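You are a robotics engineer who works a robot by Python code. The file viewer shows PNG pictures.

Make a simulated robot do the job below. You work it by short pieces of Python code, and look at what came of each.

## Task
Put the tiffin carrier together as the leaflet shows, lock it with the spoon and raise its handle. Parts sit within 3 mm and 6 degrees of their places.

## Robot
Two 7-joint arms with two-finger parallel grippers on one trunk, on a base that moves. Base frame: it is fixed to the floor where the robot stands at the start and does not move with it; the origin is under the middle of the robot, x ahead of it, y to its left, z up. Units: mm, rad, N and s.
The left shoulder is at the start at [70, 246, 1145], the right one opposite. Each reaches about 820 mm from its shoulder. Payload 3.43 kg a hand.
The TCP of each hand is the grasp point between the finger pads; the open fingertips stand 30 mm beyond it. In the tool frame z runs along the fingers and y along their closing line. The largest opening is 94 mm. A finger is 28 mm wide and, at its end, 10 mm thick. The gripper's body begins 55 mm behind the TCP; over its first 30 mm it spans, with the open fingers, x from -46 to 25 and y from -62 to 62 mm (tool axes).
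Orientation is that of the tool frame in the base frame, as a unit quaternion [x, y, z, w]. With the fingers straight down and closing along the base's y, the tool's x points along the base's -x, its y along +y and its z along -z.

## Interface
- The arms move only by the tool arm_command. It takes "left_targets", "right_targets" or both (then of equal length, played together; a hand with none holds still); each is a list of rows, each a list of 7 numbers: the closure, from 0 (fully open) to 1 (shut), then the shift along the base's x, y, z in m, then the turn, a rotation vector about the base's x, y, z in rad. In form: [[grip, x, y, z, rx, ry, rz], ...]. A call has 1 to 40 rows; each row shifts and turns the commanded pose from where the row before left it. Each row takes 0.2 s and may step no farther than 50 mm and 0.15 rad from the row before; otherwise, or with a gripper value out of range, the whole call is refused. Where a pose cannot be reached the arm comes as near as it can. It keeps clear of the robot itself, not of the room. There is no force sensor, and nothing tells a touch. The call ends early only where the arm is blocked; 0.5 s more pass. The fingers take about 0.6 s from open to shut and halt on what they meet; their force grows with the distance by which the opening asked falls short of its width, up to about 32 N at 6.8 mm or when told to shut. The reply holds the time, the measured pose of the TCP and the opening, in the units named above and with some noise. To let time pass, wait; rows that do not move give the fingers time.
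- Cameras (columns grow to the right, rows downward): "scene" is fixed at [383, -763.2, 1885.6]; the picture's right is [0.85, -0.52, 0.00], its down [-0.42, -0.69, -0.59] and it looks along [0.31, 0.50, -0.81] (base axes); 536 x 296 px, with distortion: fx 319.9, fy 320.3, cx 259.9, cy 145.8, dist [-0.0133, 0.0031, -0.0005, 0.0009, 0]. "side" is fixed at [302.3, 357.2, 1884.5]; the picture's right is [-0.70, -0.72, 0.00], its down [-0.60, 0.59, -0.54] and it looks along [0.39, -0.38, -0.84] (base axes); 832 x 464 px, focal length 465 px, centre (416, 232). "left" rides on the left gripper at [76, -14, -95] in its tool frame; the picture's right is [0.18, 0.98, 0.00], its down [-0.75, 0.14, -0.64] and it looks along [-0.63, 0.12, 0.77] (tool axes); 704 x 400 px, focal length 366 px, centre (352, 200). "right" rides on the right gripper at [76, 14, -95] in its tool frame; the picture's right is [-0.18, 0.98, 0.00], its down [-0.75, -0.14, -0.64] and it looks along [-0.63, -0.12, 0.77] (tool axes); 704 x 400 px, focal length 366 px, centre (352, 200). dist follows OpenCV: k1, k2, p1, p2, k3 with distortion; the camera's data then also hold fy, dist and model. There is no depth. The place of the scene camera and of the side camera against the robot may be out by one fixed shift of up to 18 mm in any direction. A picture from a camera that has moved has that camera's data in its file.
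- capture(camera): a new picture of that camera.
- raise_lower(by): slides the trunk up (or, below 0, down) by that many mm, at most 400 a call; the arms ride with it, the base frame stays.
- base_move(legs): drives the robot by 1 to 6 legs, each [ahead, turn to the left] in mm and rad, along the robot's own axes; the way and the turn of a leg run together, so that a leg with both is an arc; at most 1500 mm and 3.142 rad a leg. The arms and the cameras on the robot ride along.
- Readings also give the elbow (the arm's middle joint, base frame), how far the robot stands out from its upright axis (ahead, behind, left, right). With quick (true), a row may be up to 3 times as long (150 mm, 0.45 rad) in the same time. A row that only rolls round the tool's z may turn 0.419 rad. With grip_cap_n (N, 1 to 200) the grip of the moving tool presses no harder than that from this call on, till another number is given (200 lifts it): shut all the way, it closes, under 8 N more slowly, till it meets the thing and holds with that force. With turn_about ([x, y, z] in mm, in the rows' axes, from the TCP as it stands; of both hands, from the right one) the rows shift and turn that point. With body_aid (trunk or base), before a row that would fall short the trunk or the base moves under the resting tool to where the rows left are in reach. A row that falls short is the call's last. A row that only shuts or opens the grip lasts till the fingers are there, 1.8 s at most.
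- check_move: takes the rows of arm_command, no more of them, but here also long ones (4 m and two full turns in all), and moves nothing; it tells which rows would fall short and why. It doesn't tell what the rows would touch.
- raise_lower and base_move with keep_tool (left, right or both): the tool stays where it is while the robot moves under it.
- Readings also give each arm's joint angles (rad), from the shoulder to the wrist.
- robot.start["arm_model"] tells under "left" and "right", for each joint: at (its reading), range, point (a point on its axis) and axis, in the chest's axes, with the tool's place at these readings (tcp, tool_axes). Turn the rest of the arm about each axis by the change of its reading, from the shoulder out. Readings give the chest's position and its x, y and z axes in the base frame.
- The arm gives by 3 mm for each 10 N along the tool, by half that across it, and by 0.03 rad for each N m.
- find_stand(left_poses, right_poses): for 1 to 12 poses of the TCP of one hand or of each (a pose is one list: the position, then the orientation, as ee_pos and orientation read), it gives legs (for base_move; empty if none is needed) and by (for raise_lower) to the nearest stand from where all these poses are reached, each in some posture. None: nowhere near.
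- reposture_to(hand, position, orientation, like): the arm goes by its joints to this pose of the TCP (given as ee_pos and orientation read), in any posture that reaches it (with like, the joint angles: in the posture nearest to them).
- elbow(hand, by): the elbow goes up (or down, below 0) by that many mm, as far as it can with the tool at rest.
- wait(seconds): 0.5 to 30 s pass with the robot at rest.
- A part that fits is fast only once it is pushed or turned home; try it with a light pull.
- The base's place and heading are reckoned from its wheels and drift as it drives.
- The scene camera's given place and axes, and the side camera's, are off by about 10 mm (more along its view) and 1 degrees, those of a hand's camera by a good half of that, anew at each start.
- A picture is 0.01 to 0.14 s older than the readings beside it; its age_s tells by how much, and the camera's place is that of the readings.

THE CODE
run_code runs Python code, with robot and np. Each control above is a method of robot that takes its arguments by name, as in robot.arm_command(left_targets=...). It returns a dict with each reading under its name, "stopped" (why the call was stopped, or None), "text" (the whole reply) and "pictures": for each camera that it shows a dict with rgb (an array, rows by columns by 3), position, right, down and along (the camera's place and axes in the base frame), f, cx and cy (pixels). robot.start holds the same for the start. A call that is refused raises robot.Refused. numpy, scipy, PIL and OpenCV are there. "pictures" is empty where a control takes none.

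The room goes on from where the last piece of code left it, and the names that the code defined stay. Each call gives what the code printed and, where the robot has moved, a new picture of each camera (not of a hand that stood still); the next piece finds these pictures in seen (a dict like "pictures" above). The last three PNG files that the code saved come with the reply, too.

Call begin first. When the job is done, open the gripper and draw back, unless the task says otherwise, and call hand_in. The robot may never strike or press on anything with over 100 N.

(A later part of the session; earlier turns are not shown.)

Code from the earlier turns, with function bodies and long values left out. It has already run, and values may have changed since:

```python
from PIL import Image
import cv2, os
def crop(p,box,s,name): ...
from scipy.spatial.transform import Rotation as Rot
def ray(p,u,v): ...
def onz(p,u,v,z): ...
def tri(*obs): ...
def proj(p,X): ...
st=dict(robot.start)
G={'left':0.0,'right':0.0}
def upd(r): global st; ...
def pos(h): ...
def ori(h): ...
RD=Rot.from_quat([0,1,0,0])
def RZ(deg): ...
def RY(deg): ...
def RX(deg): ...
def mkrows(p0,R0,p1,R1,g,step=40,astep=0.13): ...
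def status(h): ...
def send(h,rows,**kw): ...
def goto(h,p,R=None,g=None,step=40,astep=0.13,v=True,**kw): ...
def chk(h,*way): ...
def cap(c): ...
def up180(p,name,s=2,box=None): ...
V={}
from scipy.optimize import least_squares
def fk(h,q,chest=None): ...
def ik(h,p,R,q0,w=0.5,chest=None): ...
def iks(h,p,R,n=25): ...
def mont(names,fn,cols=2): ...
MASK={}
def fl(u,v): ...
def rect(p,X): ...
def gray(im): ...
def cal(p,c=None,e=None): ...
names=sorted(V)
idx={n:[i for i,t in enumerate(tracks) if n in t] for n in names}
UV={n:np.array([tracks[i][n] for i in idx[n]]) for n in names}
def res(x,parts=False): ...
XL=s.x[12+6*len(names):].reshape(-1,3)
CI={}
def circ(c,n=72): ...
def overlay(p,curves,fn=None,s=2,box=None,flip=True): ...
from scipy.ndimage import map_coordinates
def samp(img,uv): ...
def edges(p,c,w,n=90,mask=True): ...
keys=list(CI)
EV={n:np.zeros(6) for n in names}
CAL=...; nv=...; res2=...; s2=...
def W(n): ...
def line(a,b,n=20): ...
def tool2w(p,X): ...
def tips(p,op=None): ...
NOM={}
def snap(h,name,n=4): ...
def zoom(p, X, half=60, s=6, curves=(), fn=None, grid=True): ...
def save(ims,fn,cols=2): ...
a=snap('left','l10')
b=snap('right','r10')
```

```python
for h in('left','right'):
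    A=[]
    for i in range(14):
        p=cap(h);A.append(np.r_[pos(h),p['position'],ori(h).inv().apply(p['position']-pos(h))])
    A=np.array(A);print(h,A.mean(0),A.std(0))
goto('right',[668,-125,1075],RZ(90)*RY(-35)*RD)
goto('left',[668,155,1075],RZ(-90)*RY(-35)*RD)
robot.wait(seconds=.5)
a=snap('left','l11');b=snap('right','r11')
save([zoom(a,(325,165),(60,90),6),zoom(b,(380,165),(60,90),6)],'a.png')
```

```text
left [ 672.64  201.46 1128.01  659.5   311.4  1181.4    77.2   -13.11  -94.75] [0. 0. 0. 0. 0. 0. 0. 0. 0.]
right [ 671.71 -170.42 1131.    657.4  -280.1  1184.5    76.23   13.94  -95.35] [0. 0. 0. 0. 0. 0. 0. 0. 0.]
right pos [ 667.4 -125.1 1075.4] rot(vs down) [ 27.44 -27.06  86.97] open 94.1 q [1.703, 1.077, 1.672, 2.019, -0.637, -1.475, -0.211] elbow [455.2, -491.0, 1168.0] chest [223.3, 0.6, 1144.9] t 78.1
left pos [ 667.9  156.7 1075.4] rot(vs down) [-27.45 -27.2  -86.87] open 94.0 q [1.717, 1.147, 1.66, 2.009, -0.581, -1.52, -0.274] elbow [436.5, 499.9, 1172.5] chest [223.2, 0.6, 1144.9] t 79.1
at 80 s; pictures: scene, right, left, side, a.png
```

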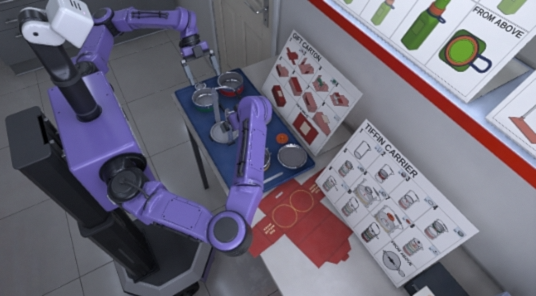

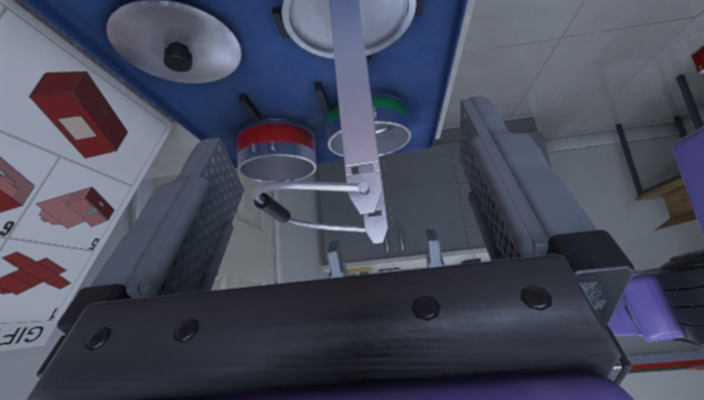

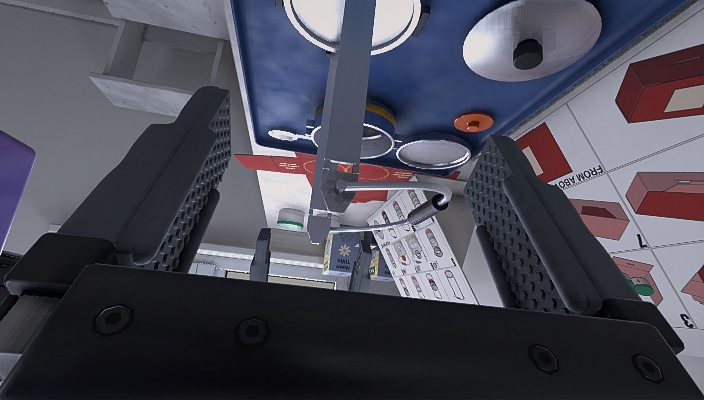

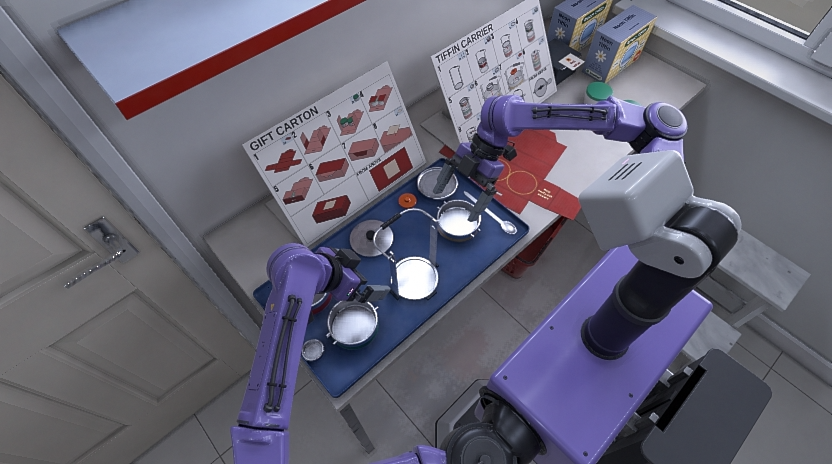

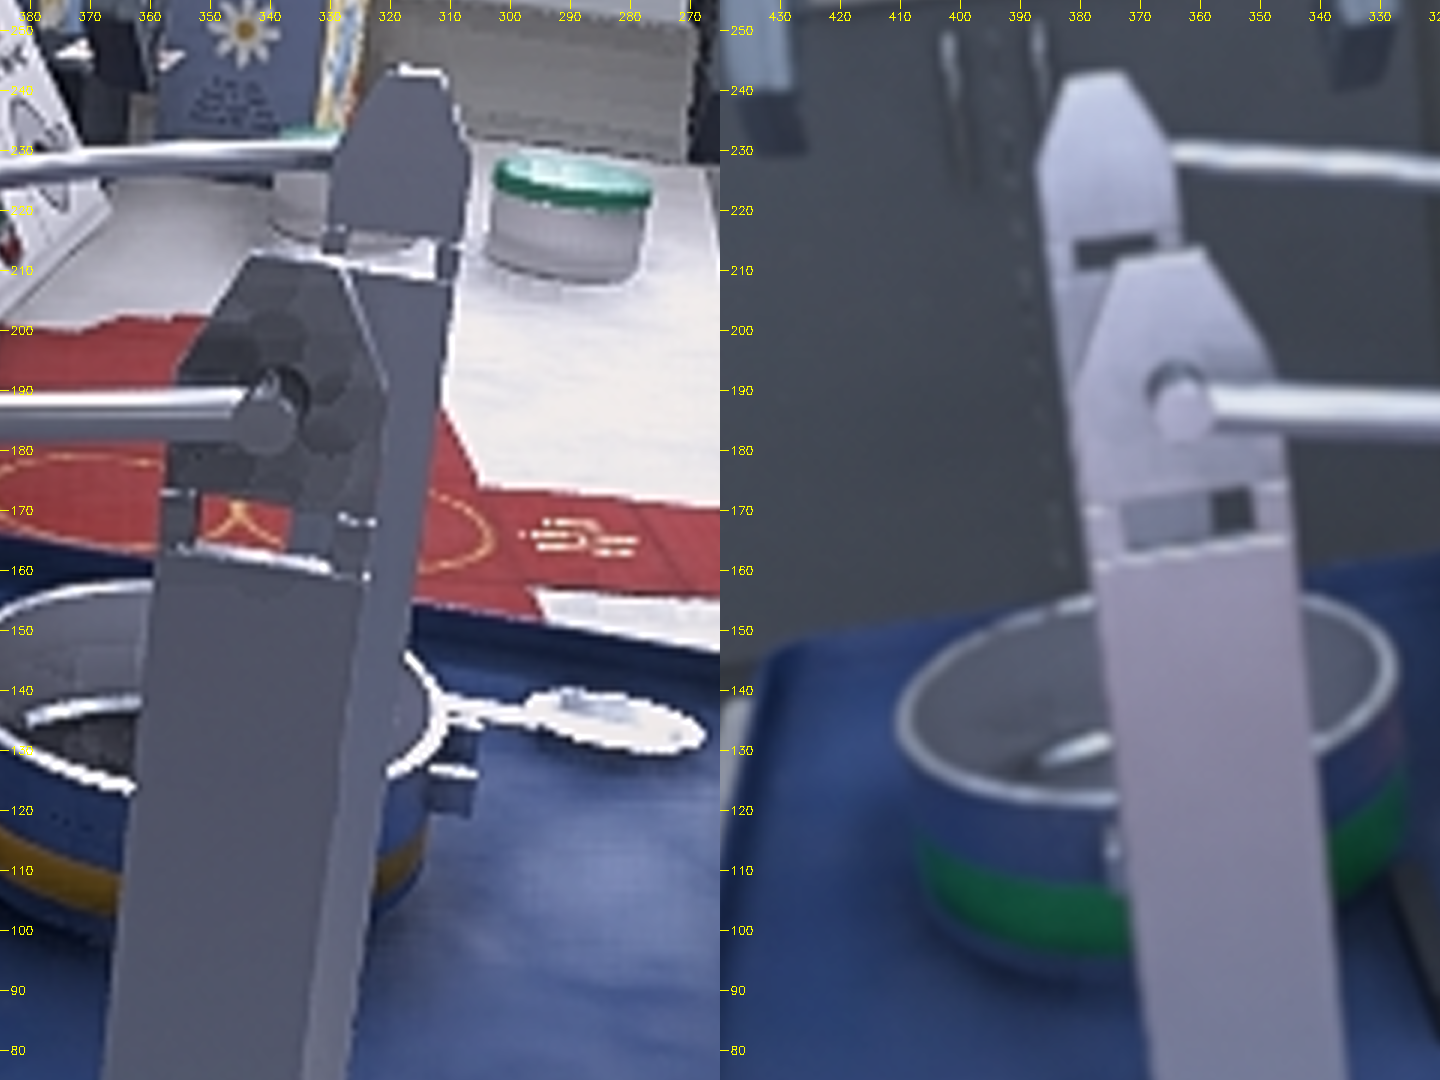

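```python
A=[]
for i in range(8):
    upd(robot.wait(seconds=.5));row=[]
    for h in('left','right'):
        r=robot.capture(camera=h);p=r['pictures'][h]
        row+=list(pos(h))+list(ori(h).inv().apply(p['position']-pos(h)))+list(fk(h,st[h+'_joint angles'])[0]-pos(h))
    A.append(row)
print(np.array(A));print(np.mean(A,0),np.std(A,0));print(r.keys())
A=[]
for i in range(4):
    r=robot.check_move(left_targets=[[0,0,0,0,0,0,0]]);print(r.keys())
```

```text
[[ 668.1   156.7  1075.2    78.04  -15.15  -96.32    0.38    0.15    0.24  667.5  -125.   1075.3    76.04   14.95  -95.26    0.66    0.4    -0.68]
 [ 668.1   156.7  1075.2    77.98  -15.05  -96.4     0.38    0.15    0.24  667.6  -125.   1075.3    76.04   15.05  -95.26    0.56    0.4    -0.68]
 [ 668.1   156.7  1075.2    78.04  -15.05  -96.32    0.38    0.15    0.24  667.6  -125.   1075.3    76.04   15.05  -95.26    0.56    0.4    -0.68]
 [ 668.1   156.7  1075.2    78.04  -15.05  -96.32    0.38    0.15    0.24  667.6  -125.   1075.3    76.04   15.05  -95.26    0.56    0.4    -0.68]
 [ 668.1   156.7  1075.2    78.04  -15.05  -96.32    0.38    0.15    0.24  667.6  -125.   1075.3    76.04   15.05  -95.26    0.56    0.4    -0.68]
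 [ 668.1   156.7  1075.2    78.04  -15.05  -96.32    0.38    0.15    0.24  667.6  -125.   1075.3    76.04   15.05  -95.26    0.56    0.4    -0.68]
 [ 668.1   156.7  1075.2    78.04  -15.05  -96.32    0.38    0.15    0.24  667.6  -125.   1075.3    76.04   15.05  -95.26    0.56    0.4    -0.68]
 [ 668.1   156.7  1075.2    78.04  -15.05  -96.32    0.38    0.15    0.24  667.6  -125.   1075.3    76.04   15.05  -95.26    0.56    0.4    -0.68]]
[ 668.1   156.7  1075.2    78.03  -15.06  -96.33    0.38    0.15    0.24  667.59 -125.   1075.3    76.04   15.04  -95.26    0.57    0.4    -0.68] [0.   0.   0.   0.02 0.03 0.03 0.   0.   0.   0.03 0.   0.   0.   0.03 0.   0.03 0.   0.  ]
dict_keys(['stopped', 'text', 'taken', 'pictures'])
dict_keys(['stopped', 'text', 'every row is in reach', 'pictures'])
dict_keys(['stopped', 'text', 'every row is in reach', 'pictures'])
dict_keys(['stopped', 'text', 'every row is in reach', 'pictures'])
dict_keys(['stopped', 'text', 'every row is in reach', 'pictures'])
at 84 s; pictures: scene, side
```

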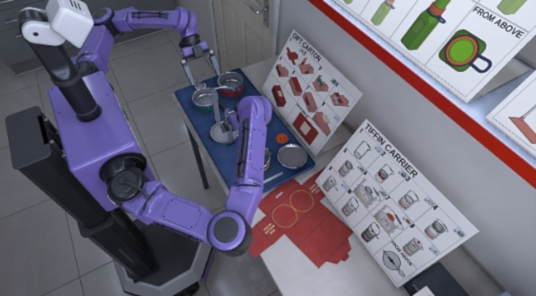

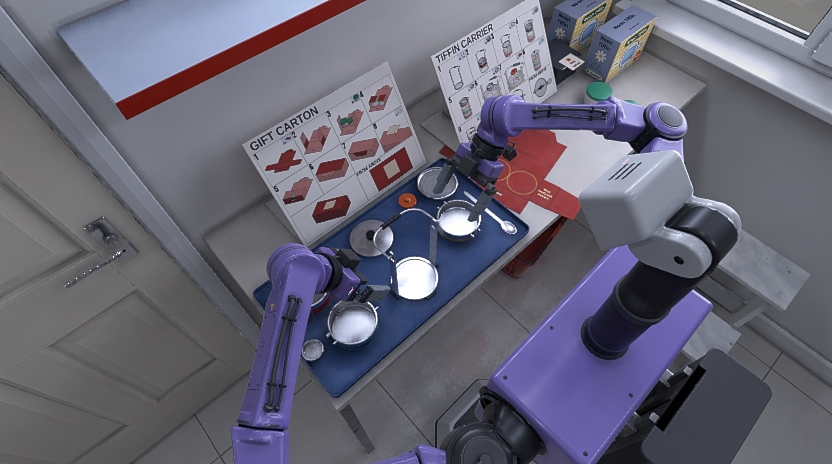

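```python
def snap(h,name=None,n=2):
    t0,Rm=NOM[h];ims=[]
    for i in range(n):
        p=cap(h);ims.append(p['rgb'].astype(np.float32))
    p=dict(p);p['rgb']=np.mean(ims,0).round().astype(np.uint8)
    R=Rot.from_matrix(np.array([p['right'],p['down'],p['along']]).T)*Rm.inv()
    p.update(tcp=p['position']-R.apply(t0),R=R,hand=h,open=st[h+'_opening'],read=pos(h),q=st[h+'_joint angles'])
    if name: V[name]=p
    return cal(p)
snap('left','l11b');snap('right','r11b')
save([zoom(W('l9'),(430,115),(40,50),8),zoom(W('l9'),(305,115),(40,50),8),zoom(W('l3'),(380,270),(40,50),8),zoom(W('l3'),(225,255),(40,50),8)],'a.png')
save([zoom(W('l10'),(320,195),(40,60),8),zoom(W('r10'),(375,195),(40,60),8)],'b.png')
```

```text
at 84 s; pictures: a.png, b.png
```

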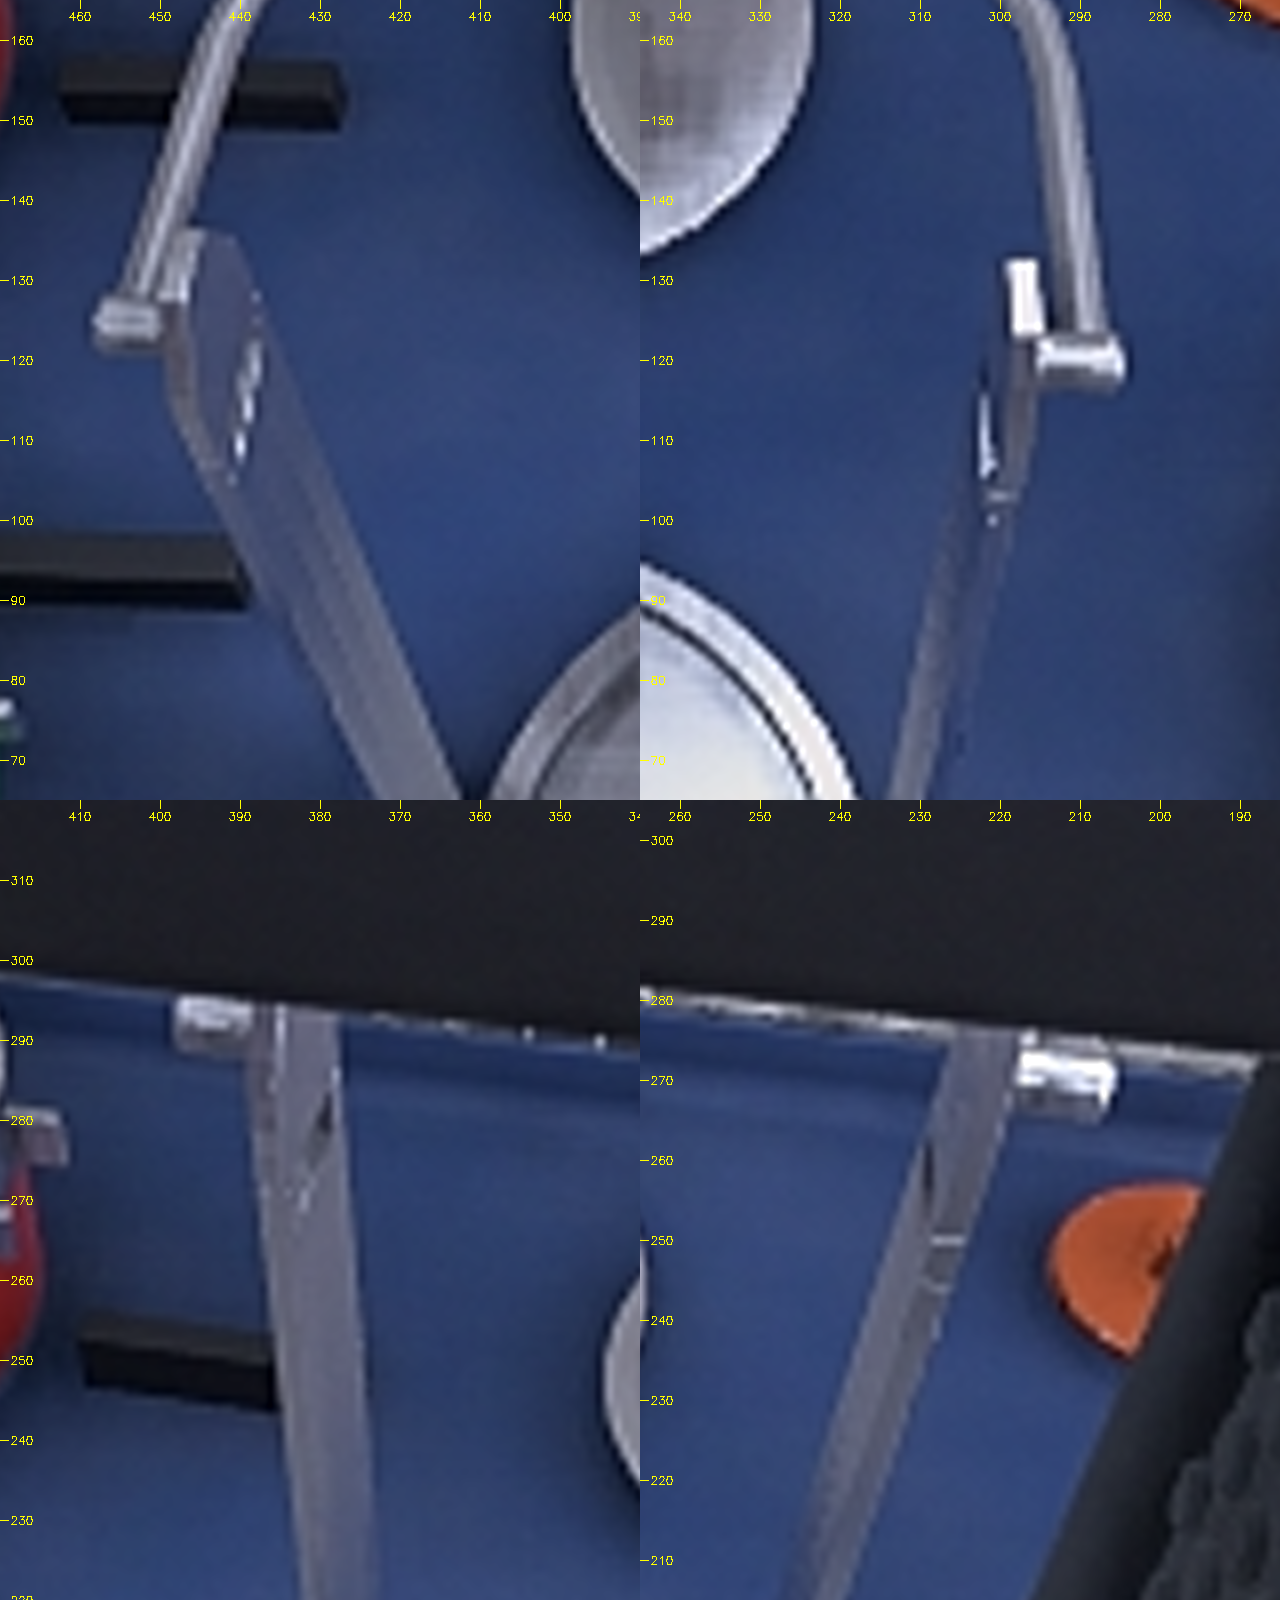

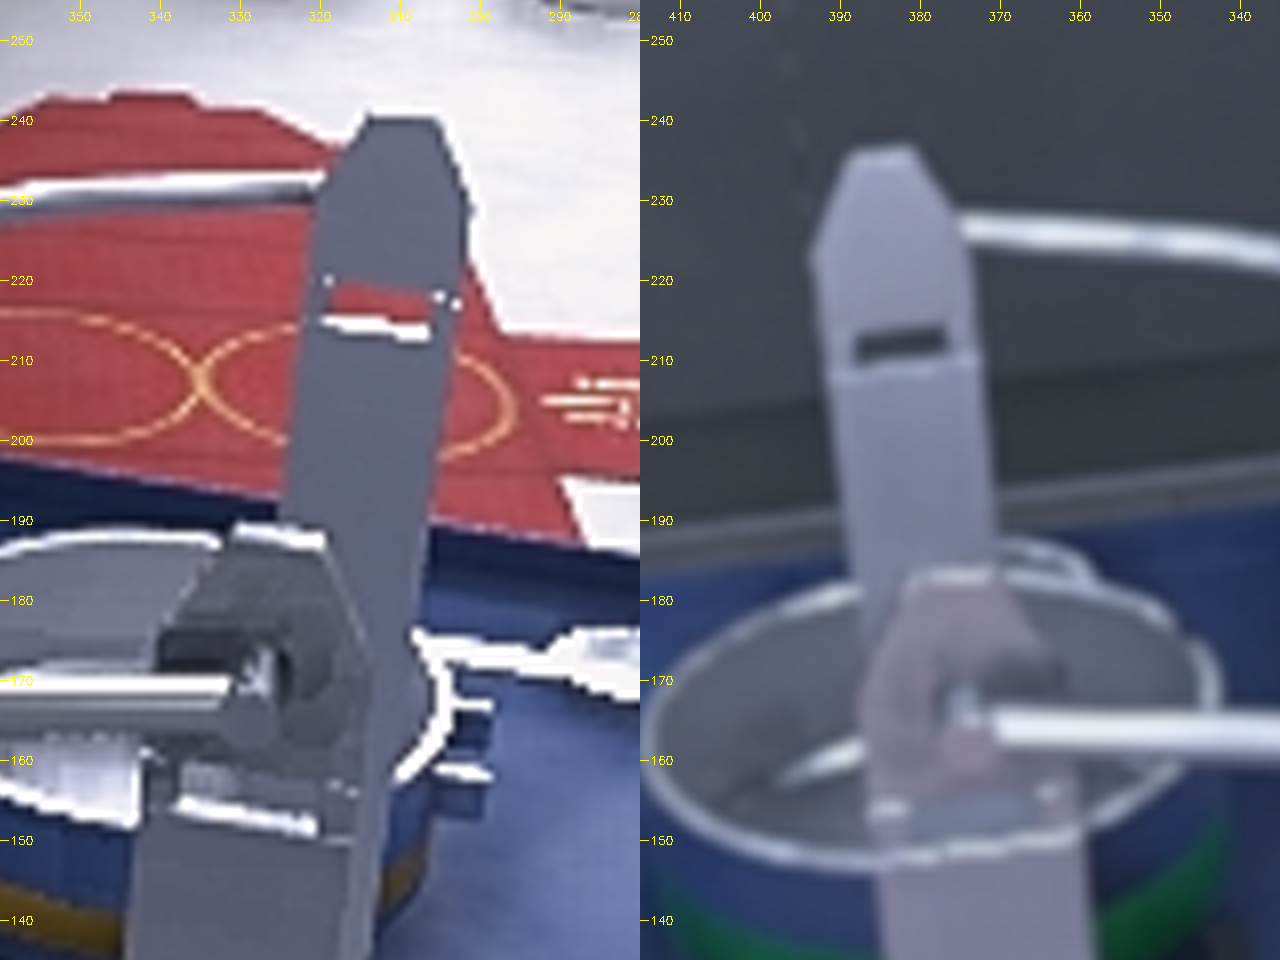

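```python
TL,e=tri((W('l9'),447.3,132),(W('l10'),325,188.3),(W('r10'),385,236.2),(W('l11b'),335.8,212.3),(W('r11b'),377.8,242.7));print('left top',TL,e)
TR,e=tri((W('l9'),297,128),(W('l10'),309.5,240.6),(W('r10'),376,183.2),(W('l11b'),315.3,243),(W('r11b'),366.8,212.7));print('right top',TR,e)
def ony(p,u,v,y):
    o,d=ray(p,u,v);return o+d*(y-o[1])/d[1]
for nm,n,y,pts in [('L near','l11b',TL[1]+1.5,[(343.5,213),(328,211.5),(355.5,194),(320.5,191),(351.5,173),(329,170),(352.5,163),(330,160.3),(339,189)]),
 ('R far','l11b',TR[1]+1.5,[(330,226),(306.5,228),(326.5,217),(312.5,215),(327,210.8),(313,209)]),
 ('R near','r11b',TR[1]-1.5,[(380.5,190),(347,193),(373.5,171.5),(351.5,174),(372.5,162),(350.5,164.5),(364,190)]),
 ('L far','r11b',TL[1]-1.5,[(387,227),(364,228),(381,214.5),(367,216.5),(380.5,209.2),(366.5,210.7)])]:
    print(nm);print(np.array([ony(W(n),u,v,y) for u,v in pts]))
print('pins',onz(W('l9'),458,125,1053),onz(W('l9'),284.5,120,1053),'wires',onz(W('l9'),452.5,129,1053),onz(W('l9'),289,124,1053))
save([zoom(W('l1'),CI['red'][:3],(88,75),4),zoom(W('l2'),CI['green'][:3],(88,75),4),zoom(W('r5'),CI['yellow'][:3],(88,75),4),zoom(W('r4'),CI['yellow'][:3],(88,75),4)],'a.png')
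```

```text
left top [ 668.25   74.97 1063.73] [0.4, 1.0, 0.9, 0.8, 1.0]
right top [ 664.86  -43.63 1063.61] [0.2, 1.0, 1.0, 1.1, 0.7]
L near
[[ 672.18   76.47 1063.11]
 [ 663.67   76.47 1063.42]
 [ 677.72   76.47 1051.4 ]
 [ 658.22   76.47 1052.5 ]
 [ 674.25   76.47 1039.45]
 [ 661.43   76.47 1039.64]
 [ 674.21   76.47 1033.38]
 [ 661.32   76.47 1033.8 ]
 [ 668.24   76.47 1049.86]]
R far
[[ 674.5   -42.13 1047.51]
 [ 654.63  -42.13 1051.85]
 [ 670.54  -42.13 1039.98]
 [ 658.26  -42.13 1039.84]
 [ 670.32  -42.13 1034.41]
 [ 658.01  -42.13 1034.47]]
R near
[[ 654.76  -45.13 1051.95]
 [ 674.24  -45.13 1051.01]
 [ 657.48  -45.13 1040.21]
 [ 670.48  -45.13 1039.82]
 [ 657.4   -45.13 1034.26]
 [ 670.5   -45.13 1033.82]
 [ 664.2   -45.13 1050.6 ]]
L far
[[ 657.46   73.47 1051.14]
 [ 677.88   73.47 1049.47]
 [ 661.38   73.47 1039.21]
 [ 674.07   73.47 1039.39]
 [ 661.25   73.47 1034.31]
 [ 673.94   73.47 1034.01]]
pins [ 667.29   85.63 1053.  ] [ 663.28  -54.45 1053.  ] wires [ 670.92   81.81 1053.  ] [ 666.81  -51.21 1053.  ]
at 84 s; pictures: a.png
```

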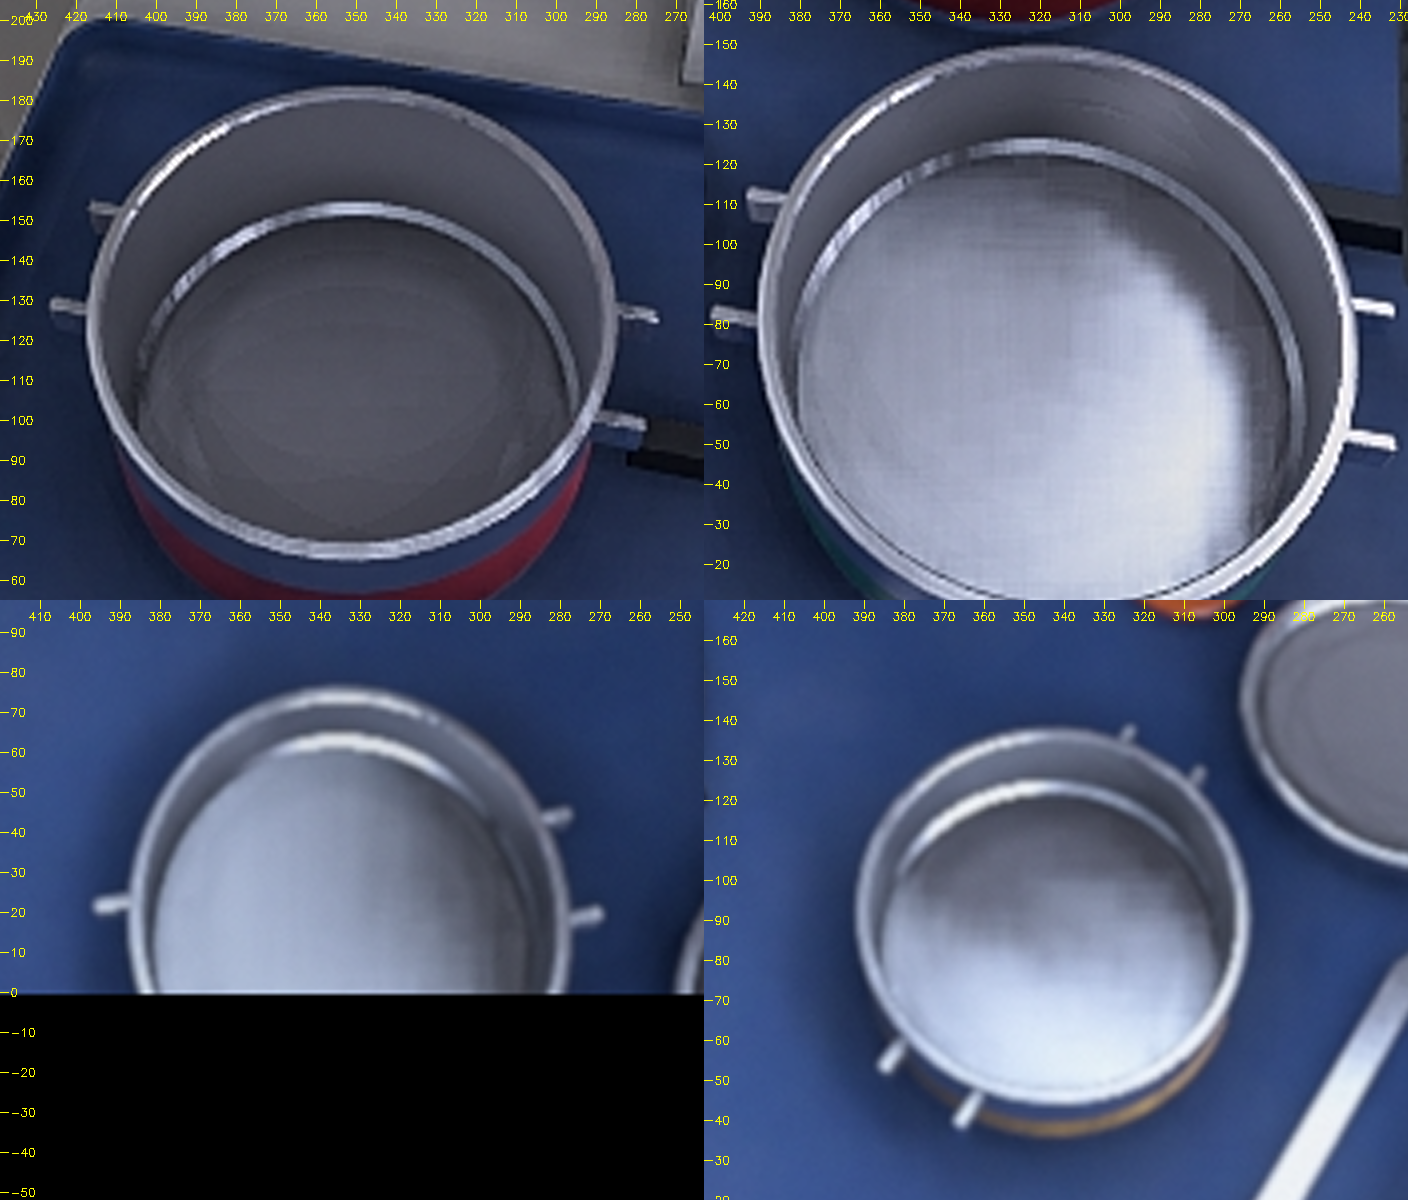

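```python
def lugs(p,c,pts,dz=-3):
    X=np.array([onz(p,u,v,c[2]+dz) for u,v in pts]);d=X[:,:2]-c[:2]
    print(X[:,:2].tolist() and np.c_[d,np.linalg.norm(d,axis=1),np.degrees(np.arctan2(d[:,1],d[:,0]))]);return X
for dz in (-2,-5):
  print('dz',dz)
  X=lugs(W('l1'),CI['red'],[(417,153.7),(427,129.5),(275.5,126),(278.8,99)],dz);d=(X[0]+X[1]-X[2]-X[3]);print('red yaw',np.degrees(np.arctan2(d[1],d[0]))-90,np.linalg.norm(X[0]-X[1]),np.linalg.norm(X[2]-X[3]))
  X=lugs(W('l2'),CI['green'],[(393,113),(402,83.3),(231.5,83.5),(231.3,50)],dz);d=(X[0]+X[1]-X[2]-X[3]);print('green yaw',np.degrees(np.arctan2(d[1],d[0]))-90,np.linalg.norm(X[0]-X[1]),np.linalg.norm(X[2]-X[3]))
  X=lugs(W('r4'),CI['yellow'],[(323,138.5),(305.7,128.3),(385.5,52.3),(366.5,38.5)],dz);d=(X[0]+X[1]-X[2]-X[3]);print('yellow dir',np.degrees(np.arctan2(d[1],d[0])),np.linalg.norm(X[0]-X[1]),np.linalg.norm(X[2]-X[3]))
# tray floor from the foot of a black bar
print(tri((W('l9'),427.5,148.8),(W('l1'),*fl(955/2,120+402/2))), tri((W('l9'),439.3,89),(W('l3'),*fl(621/2,412/2))))
save([zoom(W('l1'),(250,90),(50,40),7),zoom(W('l2'),CI['cup'][:3],(50,40),7),zoom(W('l11b'),CI['cap'][:3],(50,40),7),zoom(W('l11b'),CI['lid'][:3]+[0,0,10],(50,40),7),zoom(W('l10'),CI['plate'][:3],(50,40),7),zoom(W('l10'),CI['yellow'][:3],(50,40),7)],'a.png')
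```

```text
dz -2
[[  13.1    61.9    63.27   78.05]
 [ -11.66   63.07   64.14  100.48]
 [   7.74  -62.78   63.25  -82.97]
 [ -16.82  -61.45   63.71 -105.3 ]]
red yaw -2.41492791772545 24.787846895096017 24.58890934919969
[[  12.13   61.9    63.07   78.91]
 [ -12.46   62.55   63.78  101.27]
 [   9.75  -62.41   63.17  -81.12]
 [ -14.94  -61.78   63.57 -103.6 ]]
green yaw -1.1198342308718026 24.602889262331683 24.699920679639106
[[  61.39   11.89   62.53   10.96]
 [  61.44  -12.7    62.74  -11.68]
 [ -64.11   10.99   65.05  170.28]
 [ -63.81  -13.59   65.24 -167.98]]
yellow dir 0.4097441538123406 24.591030281995057 24.573203766822065
dz -5
[[  14.89   62.91   64.65   76.69]
 [ -10.15   64.09   64.89   99.  ]
 [   9.47  -63.13   63.84  -81.47]
 [ -15.35  -61.79   63.66 -103.95]]
red yaw -2.4149279177255067 25.058890437144 24.85777760198941
[[  13.55   62.54   63.99   77.78]
 [ -11.33   63.2    64.21  100.16]
 [  11.14  -63.17   64.15  -80.  ]
 [ -13.83  -62.54   64.05 -102.47]]
green yaw -1.1198342308718168 24.881542349884356 24.979672748036275
[[  62.98   12.66   64.24   11.36]
 [  63.03  -12.12   64.18  -10.89]
 [ -63.48   11.74   64.56  169.52]
 [ -63.17  -13.01   64.49 -168.36]]
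yellow dir 0.40974415381236085 24.777343511188526 24.75938193393928
(array([803.88, 110.78, 867.17]), [0.4, 0.4]) (array([714.74, 113.07, 865.88]), [0.9, 0.9])
at 84 s; pictures: a.png
```

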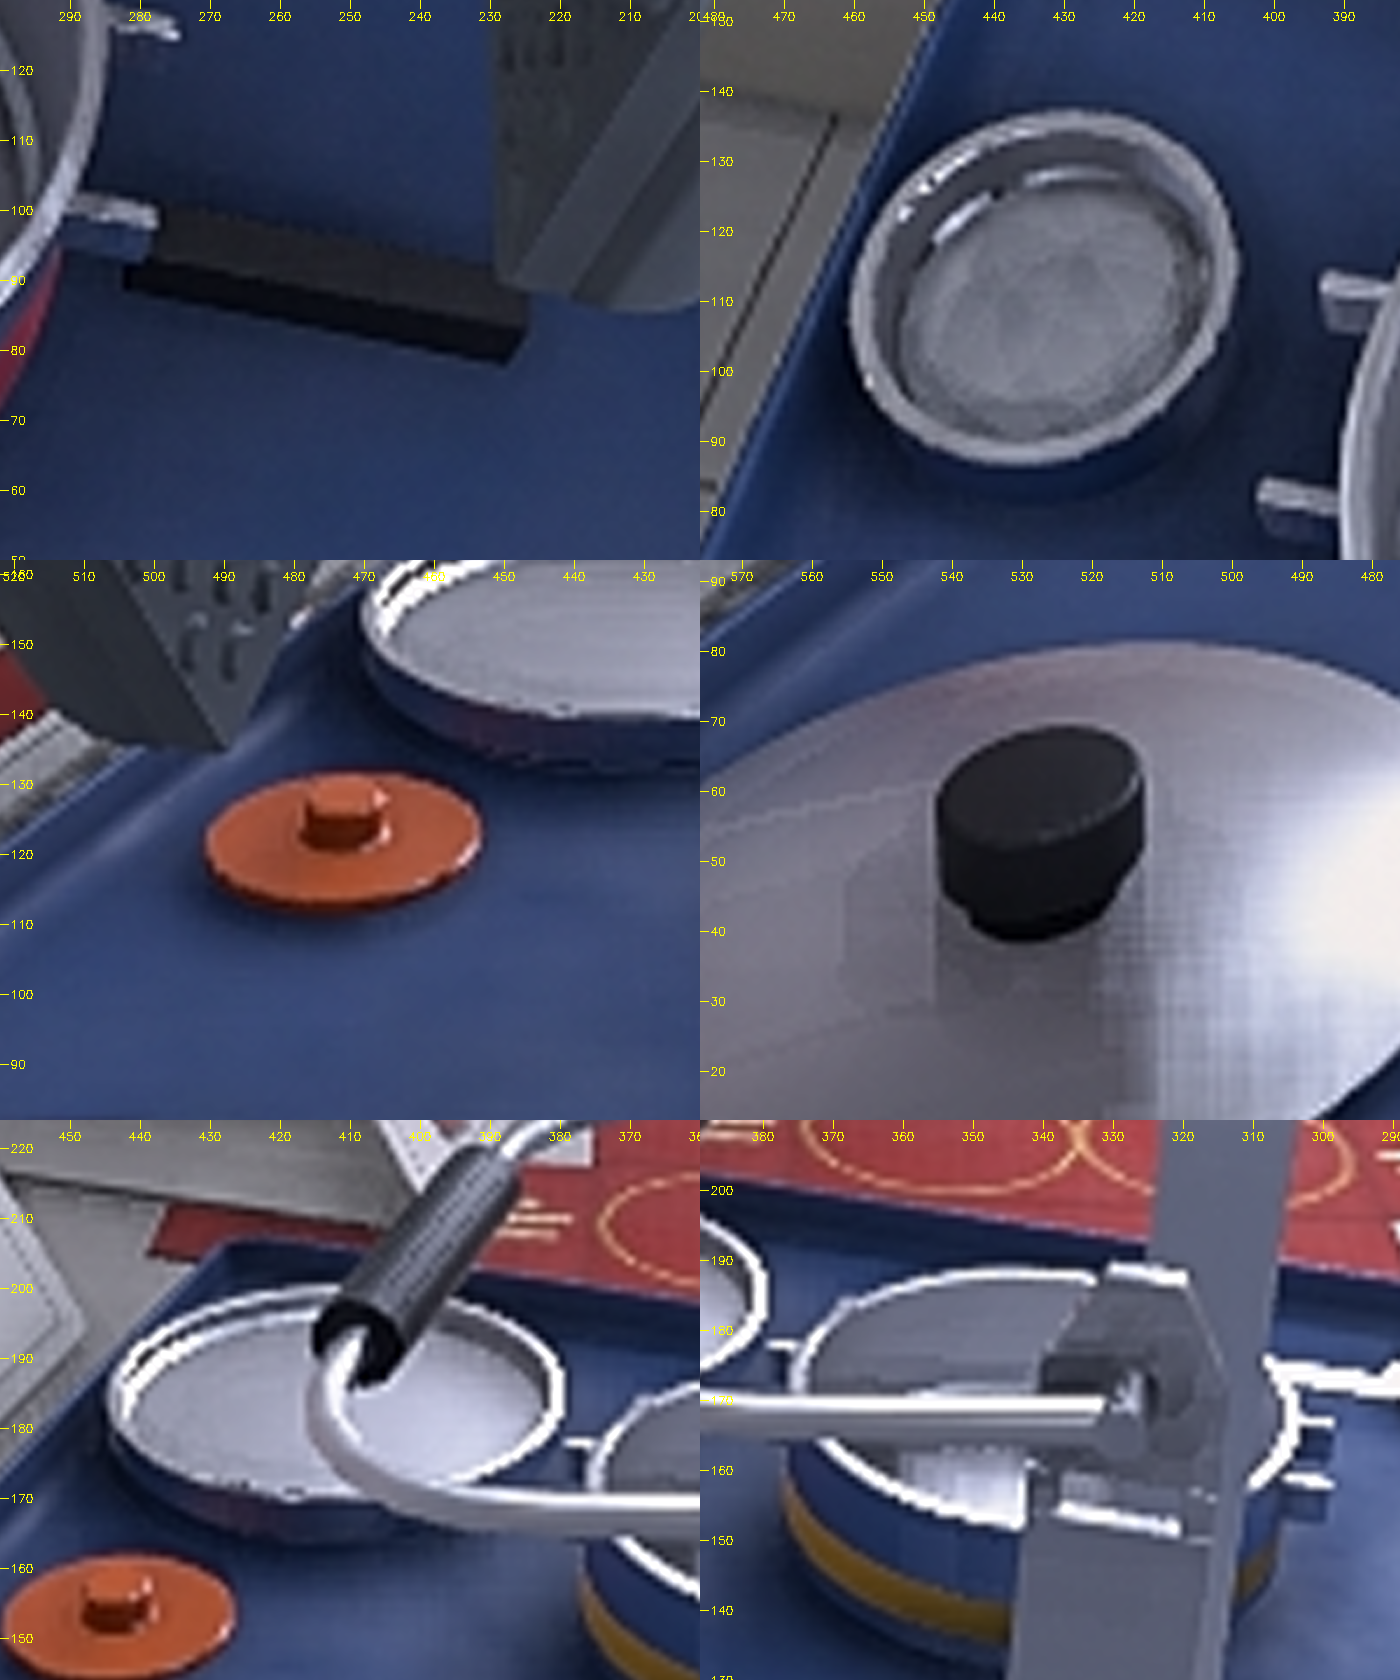

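```python
def est(h):
    p=snap(h,n=1); return 0.7*p['tcp']+0.3*pos(h), Rot.concatenate([p['R'],p['R'],ori(h)]).mean()
CMD={h:est(h) for h in('left','right')}
def gv(op): return float(np.clip(1-op/94.,0,1))
def go(h,p,R=None,op=None,step=40,astep=0.13,v=True,**kw):
    p0,R0=CMD[h]
    if op is not None: G[h]=gv(op)
    if R is None: R=R0
    p=np.array(p,float)
    r=send(h,mkrows(p0,R0,p,R,G[h],step,astep),**kw);CMD[h]=(p,R)
    if r['stopped'] or 'out of reach' in r['text']:
        print(r['text']);CMD[h]=est(h);raise RuntimeError('short')
    if v: rep(h)
    return r
def rep(h):
    e,R=est(h);print(h,'est',e,'err',e-CMD[h][0],'read err',pos(h)-CMD[h][0],'rot err',np.degrees((R*CMD[h][1].inv()).as_rotvec()),'open',st[h+'_opening'],'q',st[h+'_joint angles'],'t',st['time'])
def by(h,d,**kw): return go(h,CMD[h][0]+np.array(d,float),**kw)
def sync(h):
    CMD[h]=est(h)
def fix(h,**kw):
    p,R=CMD[h];sync(h);return go(h,p,R,**kw)
def grip(h,op,**kw):
    G[h]=gv(op);r=send(h,[[G[h],0,0,0,0,0,0]],**kw);upd(robot.wait(seconds=.5));print(h,'opening',st[h+'_opening'])
def dirv(deg): return np.array([np.cos(np.radians(deg)),np.sin(np.radians(deg)),0])
FC=np.array([666.5,15.5,0]);FY=-1.7
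go('right',[640,-220,1130],RZ(80)*RY(-20)*RD)
go('left',[680,230,1080],RZ(-92.4)*RD)
c=CI['red'];pg=np.r_[c[:2],0]-53.5*dirv(-2.4)
go('left',pg+[0,0,990],op=18)
fix('left')
a=snap('left','g1');print(pg)
zoom(a,(352,130),(200,130),3,[circ(CI['red'],120),circ(CI['green'],120)]+tips(a),fn='a.png');
```

```text
right est [ 641.42 -221.29 1127.45] err [ 1.42 -1.29 -2.55] read err [ 1.8 -1.6 -2.6] rot err [ 0.14  0.22 -0.11] open 94.1 q [1.958, 1.236, 1.637, 2.053, -0.447, -1.929, 0.136] t 84.9
left est [ 680.59  228.84 1080.24] err [ 0.59 -1.16  0.24] read err [ 0.8 -1.1  1.7] rot err [-0.2  -0.13 -0.  ] open 94.0 q [1.962, 1.002, 1.484, 1.918, -0.553, -2.133, 0.051] t 86.6
left est [755.32 227.71 987.55] err [ 0.13 -0.37 -2.45] read err [ 1.01 -0.77 -1.  ] rot err [-0.11  0.19  0.05] open 18.3 q [1.716, 0.855, 1.478, 1.658, -0.848, -1.925, -0.194] t 87.8
left est [755.78 228.28 990.42] err [0.59 0.21 0.42] read err [ 0.81 -0.27  1.5 ] rot err [ 0.   -0.42  0.  ] open 18.3 q [1.721, 0.86, 1.478, 1.669, -0.857, -1.92, -0.19] t 88.6
[755.19 228.07   0.  ]
at 89 s; pictures: scene, right, left, side, a.png
```

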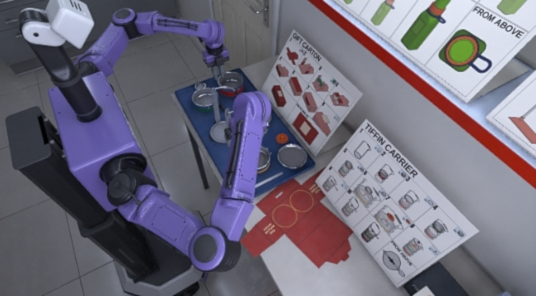

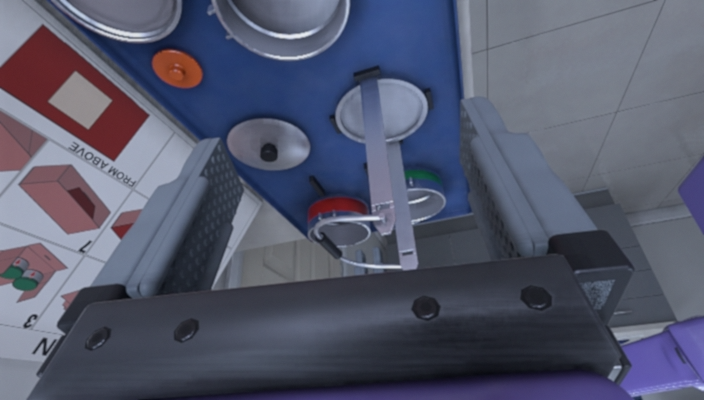

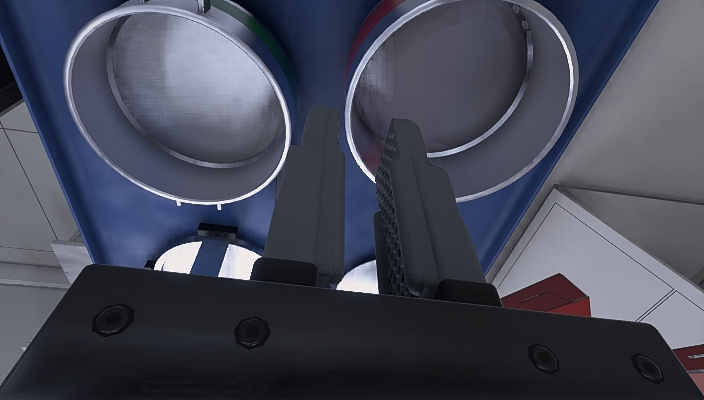

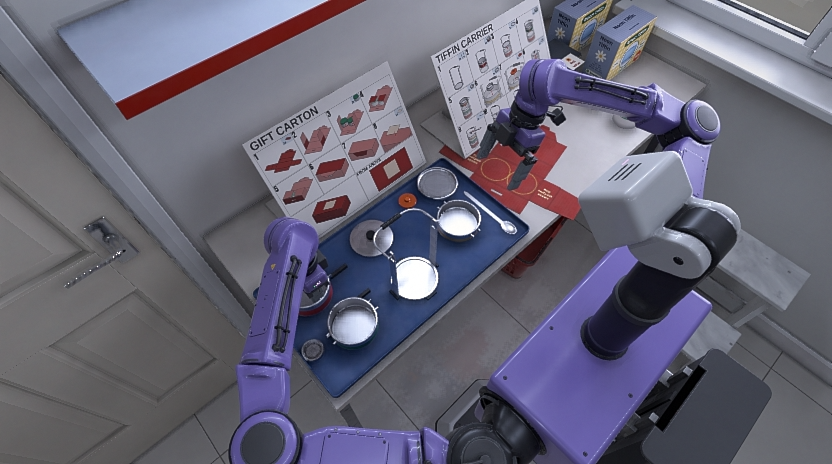

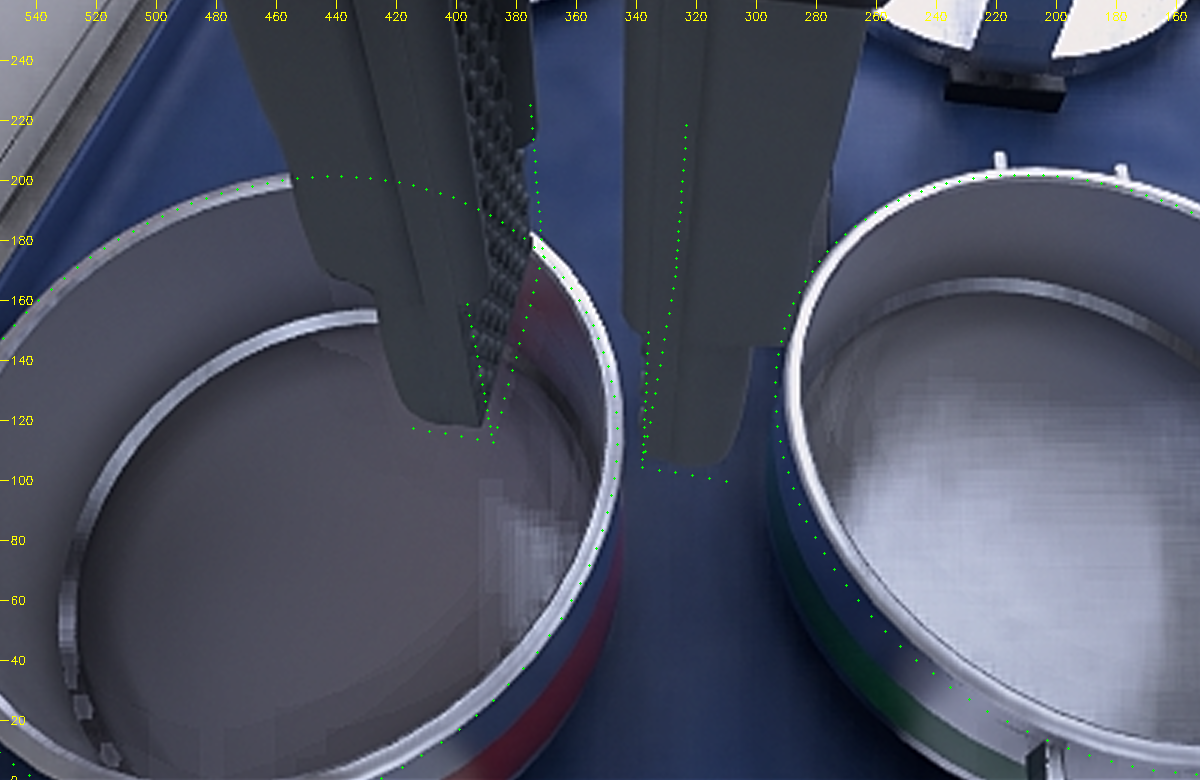

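```python
TIP={'left':[(-1,1,463.0,190.7),(1,1,488.7,134.5),(-1,-1,229.7,157),(1,-1,228.2,89.5)],'right':[(-1,1,459.2,160.7),(1,1,459.7,100.7),(-1,-1,243,188.7),(1,-1,219.5,138.7)]}
def toolcam(h,c=None):
    t0,Rm=NOM[h];A=Rm.as_matrix()
    return cal(dict(position=t0,right=A[:,0],down=A[:,1],along=A[:,2],f=366.2,cx=352.,cy=200.,hand=h),c)
def tipres(x,g):
    o=[]
    for h,c in (('left',x[:6]),('right',x[6:12])):
        p=toolcam(h,c)
        for sx,sy,u,v in TIP[h]: o.append((proj(p,[sx*g[0],sy*g[1],g[2]])-[u,v])/0.7)
    return np.r_[np.concatenate(o),(g-[14,47.3,30])/[1,1,.4]]
print(tipres(s2.x,np.array([14,47.3,30]))*.7)
s3=least_squares(lambda x:np.r_[res2(x[:-3]),tipres(x,x[-3:])],np.r_[s2.x,14,47.3,30],loss='soft_l1',max_nfev=15)
x=s3.x;print(x[:12],x[-3:],tipres(x,x[-3:])*.7,s2.cost,s3.cost)
CAL={'left':x[:6].copy(),'right':x[6:12].copy()}
for k,n in enumerate(names): EV[n]=x[12+6*k:18+6*k].copy()
for j,k in enumerate(keys): CI[k]=x[12+6*nv+4*j:16+6*nv+4*j].copy();print(k,CI[k])
TL,e=tri((W('l9'),447.3,132),(W('l10'),325,188.3),(W('r10'),385,236.2),(W('l11b'),335.8,212.3),(W('r11b'),377.8,242.7));print('left top',TL,e)
TR,e=tri((W('l9'),297,128),(W('l10'),309.5,240.6),(W('r10'),376,183.2),(W('l11b'),315.3,243),(W('r11b'),366.8,212.7));print('right top',TR,e)
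print(tri((W('l9'),427.5,148.8),(W('l1'),228,78)))
a=W('g1');zoom(a,(352,130),(200,130),3,[circ(CI['red'],120),circ(CI['green'],120)]+tips(a),fn='a.png');
```

```text
[-3.99 -3.31 -2.4  -5.04  0.74 -3.07  0.13 -3.58 -1.22 -0.91 -1.2  -2.51  2.59  0.98  1.29 -2.44  0.    0.    0.  ]
[-3.21  0.05  6.08  0.13  0.38  0.34  4.64 -0.32 -5.06  0.01  0.05 -0.7 ] [13.56 47.55 29.89] [-1.12 -0.42  0.23 -0.3   0.18 -0.77 -0.36  0.68 -0.02 -0.06  0.23 -0.07  0.55  1.95 -0.27 -0.04 -0.31  0.17 -0.19] 466.62491661934996 473.6339021341967
red [808.17 225.7  916.89  55.29]
green [672.37 199.19 907.07  55.1 ]
yellow [ 700.68 -173.26  902.62   55.15]
plate [ 830.69 -227.97  878.87   55.3 ]
lid [826.24  15.58 869.63  55.33]
cap [ 848.66 -132.42  868.43   24.44]
cup [692.11 301.73 876.21  23.99]
base [666.9   15.02 871.71  57.35]
left top [ 667.85   74.9  1062.49] [0.6, 0.8, 1.1, 1.0, 1.0]
right top [ 664.57  -43.46 1062.42] [0.2, 0.9, 1.0, 1.2, 0.8]
(array([805.39, 111.72, 861.84]), [0.1, 0.1])
at 89 s; pictures: a.png
```

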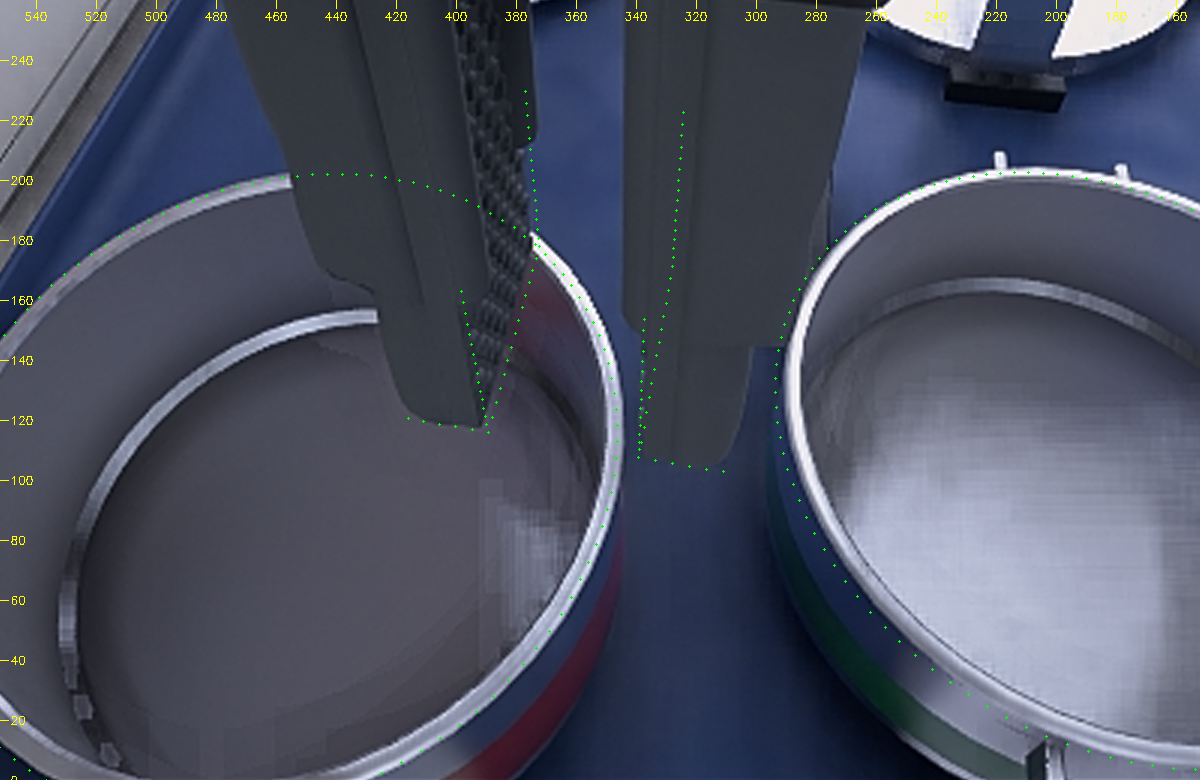

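```python
def gmask(p):
    h=p['hand'];tc=toolcam(h);m=np.zeros((400,704),np.uint8);hh=p['open']/2
    body={'left':[(0,400),(0,345),(85,262),(650,318),(704,400)],'right':[(25,400),(60,320),(90,298),(565,250),(632,365),(620,400)]}[h]
    cv2.fillPoly(m,[np.array(body,np.int32)],255)
    for s_ in(1,-1):
        for (z0,z1,t,w) in((8,30.5,10.5,14.5),(-45,11,19,15),(-60,-40,22,17)):
            X=np.array([[a,s_*b,c] for a in(-w,w) for b in(hh-1.5,hh+t) for c in(z0,z1)])
            cv2.fillConvexPoly(m,cv2.convexHull(proj(tc,X).astype(np.int32)),255)
    return cv2.dilate(m,np.ones((5,5),np.uint8))==0
def edges2(p,X,w,blue=True,thr=25,sign=1):
    n=len(X)
    if ((X-p['position'])@p['along']).min()<20: return np.zeros(0,int),np.zeros((0,2)),np.zeros((0,2))
    uv=proj(p,X);t=np.roll(uv,-1,0)-np.roll(uv,1,0);t/=np.linalg.norm(t,axis=1)[:,None]
    N=np.c_[t[:,1],-t[:,0]];N*=np.sign(((uv-uv.mean(0))*N).sum(1))[:,None]
    ss=np.arange(-w-2,w+2.01,.25);Q=uv[:,None]+ss[None,:,None]*N[:,None]
    im=cv2.GaussianBlur(p['rgb'].astype(np.float32),(0,0),.6);r=samp(im[...,0],Q);b=samp(im[...,2],Q)
    inside=(Q[...,0]>1)&(Q[...,0]<702)&(Q[...,1]>1)&(Q[...,1]<398)&(samp(gmask(p).astype(np.float32),Q)>.99)
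    g=np.zeros_like(r);g[:,4:-4]=sign*(r[:,:-8]-r[:,8:])
    if blue:
        bl=np.zeros_like(r,bool);bl[:,:-8]=b[:,8:]>1.55*r[:,8:];g[~bl]=0
    g[:,:8]=0;g[:,-8:]=0
    j=g.argmax(1);ii=np.arange(n);good=inside.all(1)&(g[ii,j]>thr)&(j>8)&(j<len(ss)-9)
    return ii[good],Q[ii,j][good],N[good]
def moved(p,e):
    # shift the whole hand (mm, base axes) and turn it about the TCP (deg)
    Rr=Rot.from_rotvec(np.radians(e[3:]));q=dict(p)
    q['tcp']=p['tcp']+e[:3];q['position']=q['tcp']+Rr.apply(p['position']-p['tcp']);q['R']=Rr*p['R']
    for k in('right','down','along'): q[k]=Rr.apply(p[k])
    return q
def loc(p,ks,ws=(6,3,2),v=True):
    e=np.zeros(6)
    for w in ws:
        q=moved(p,e);ob={k:edges2(q,circ(CI[k],120),w) for k in ks}
        f=lambda e:np.concatenate([((proj(moved(p,e),circ(CI[k],120)[o[0]])-o[1])*o[2]).sum(1)/1.0 for k,o in ob.items()]+[e/[.8,.8,.8,.15,.15,.15]])
        s=least_squares(f,e,loss='soft_l1');e=s.x
    q=moved(p,e)
    if v: print('loc',e,'tcp',q['tcp'],'rot vs cmd',np.degrees((q['R']*CMD[p['hand']][1].inv()).as_rotvec()),{k:len(o[0]) for k,o in ob.items()},'rms',np.std(s.fun[:-6]).round(2))
    return q
a=loc(W('g1'),['red','green'])
pg=np.r_[CI['red'][:2],0]-53.5*dirv(-2.4);print(pg)
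go('left',pg+[0,0,955],step=20)
a=loc(snap('left','g2'),['red','green'])
zoom(a,(352,130),(200,130),3,[circ(CI['red'],120),circ(CI['green'],120)]+tips(a),fn='a.png');
```

```text
loc [ 1.2   0.24 -1.08  0.11  0.03 -0.09] tcp [756.88 228.73 988.88] rot vs cmd [ 0.12 -0.36 -0.15] {'red': 65, 'green': 77} rms 0.52
[754.71 227.94   0.  ]
left est [753.82 226.58 955.69] err [-0.89 -1.35  0.69] read err [-0.71 -2.64  1.3 ] rot err [ 0.02 -0.34  0.  ] open 18.3 q [1.679, 0.862, 1.457, 1.681, -0.922, -1.852, -0.215] t 89.5
loc [ 1.01 -0.15 -0.54  0.16  0.05  0.03] tcp [754.76 226.98 954.88] rot vs cmd [ 0.19 -0.29  0.01] {'red': 1, 'green': 67} rms 0.64
at 89 s; pictures: scene, left, side, a.png
```

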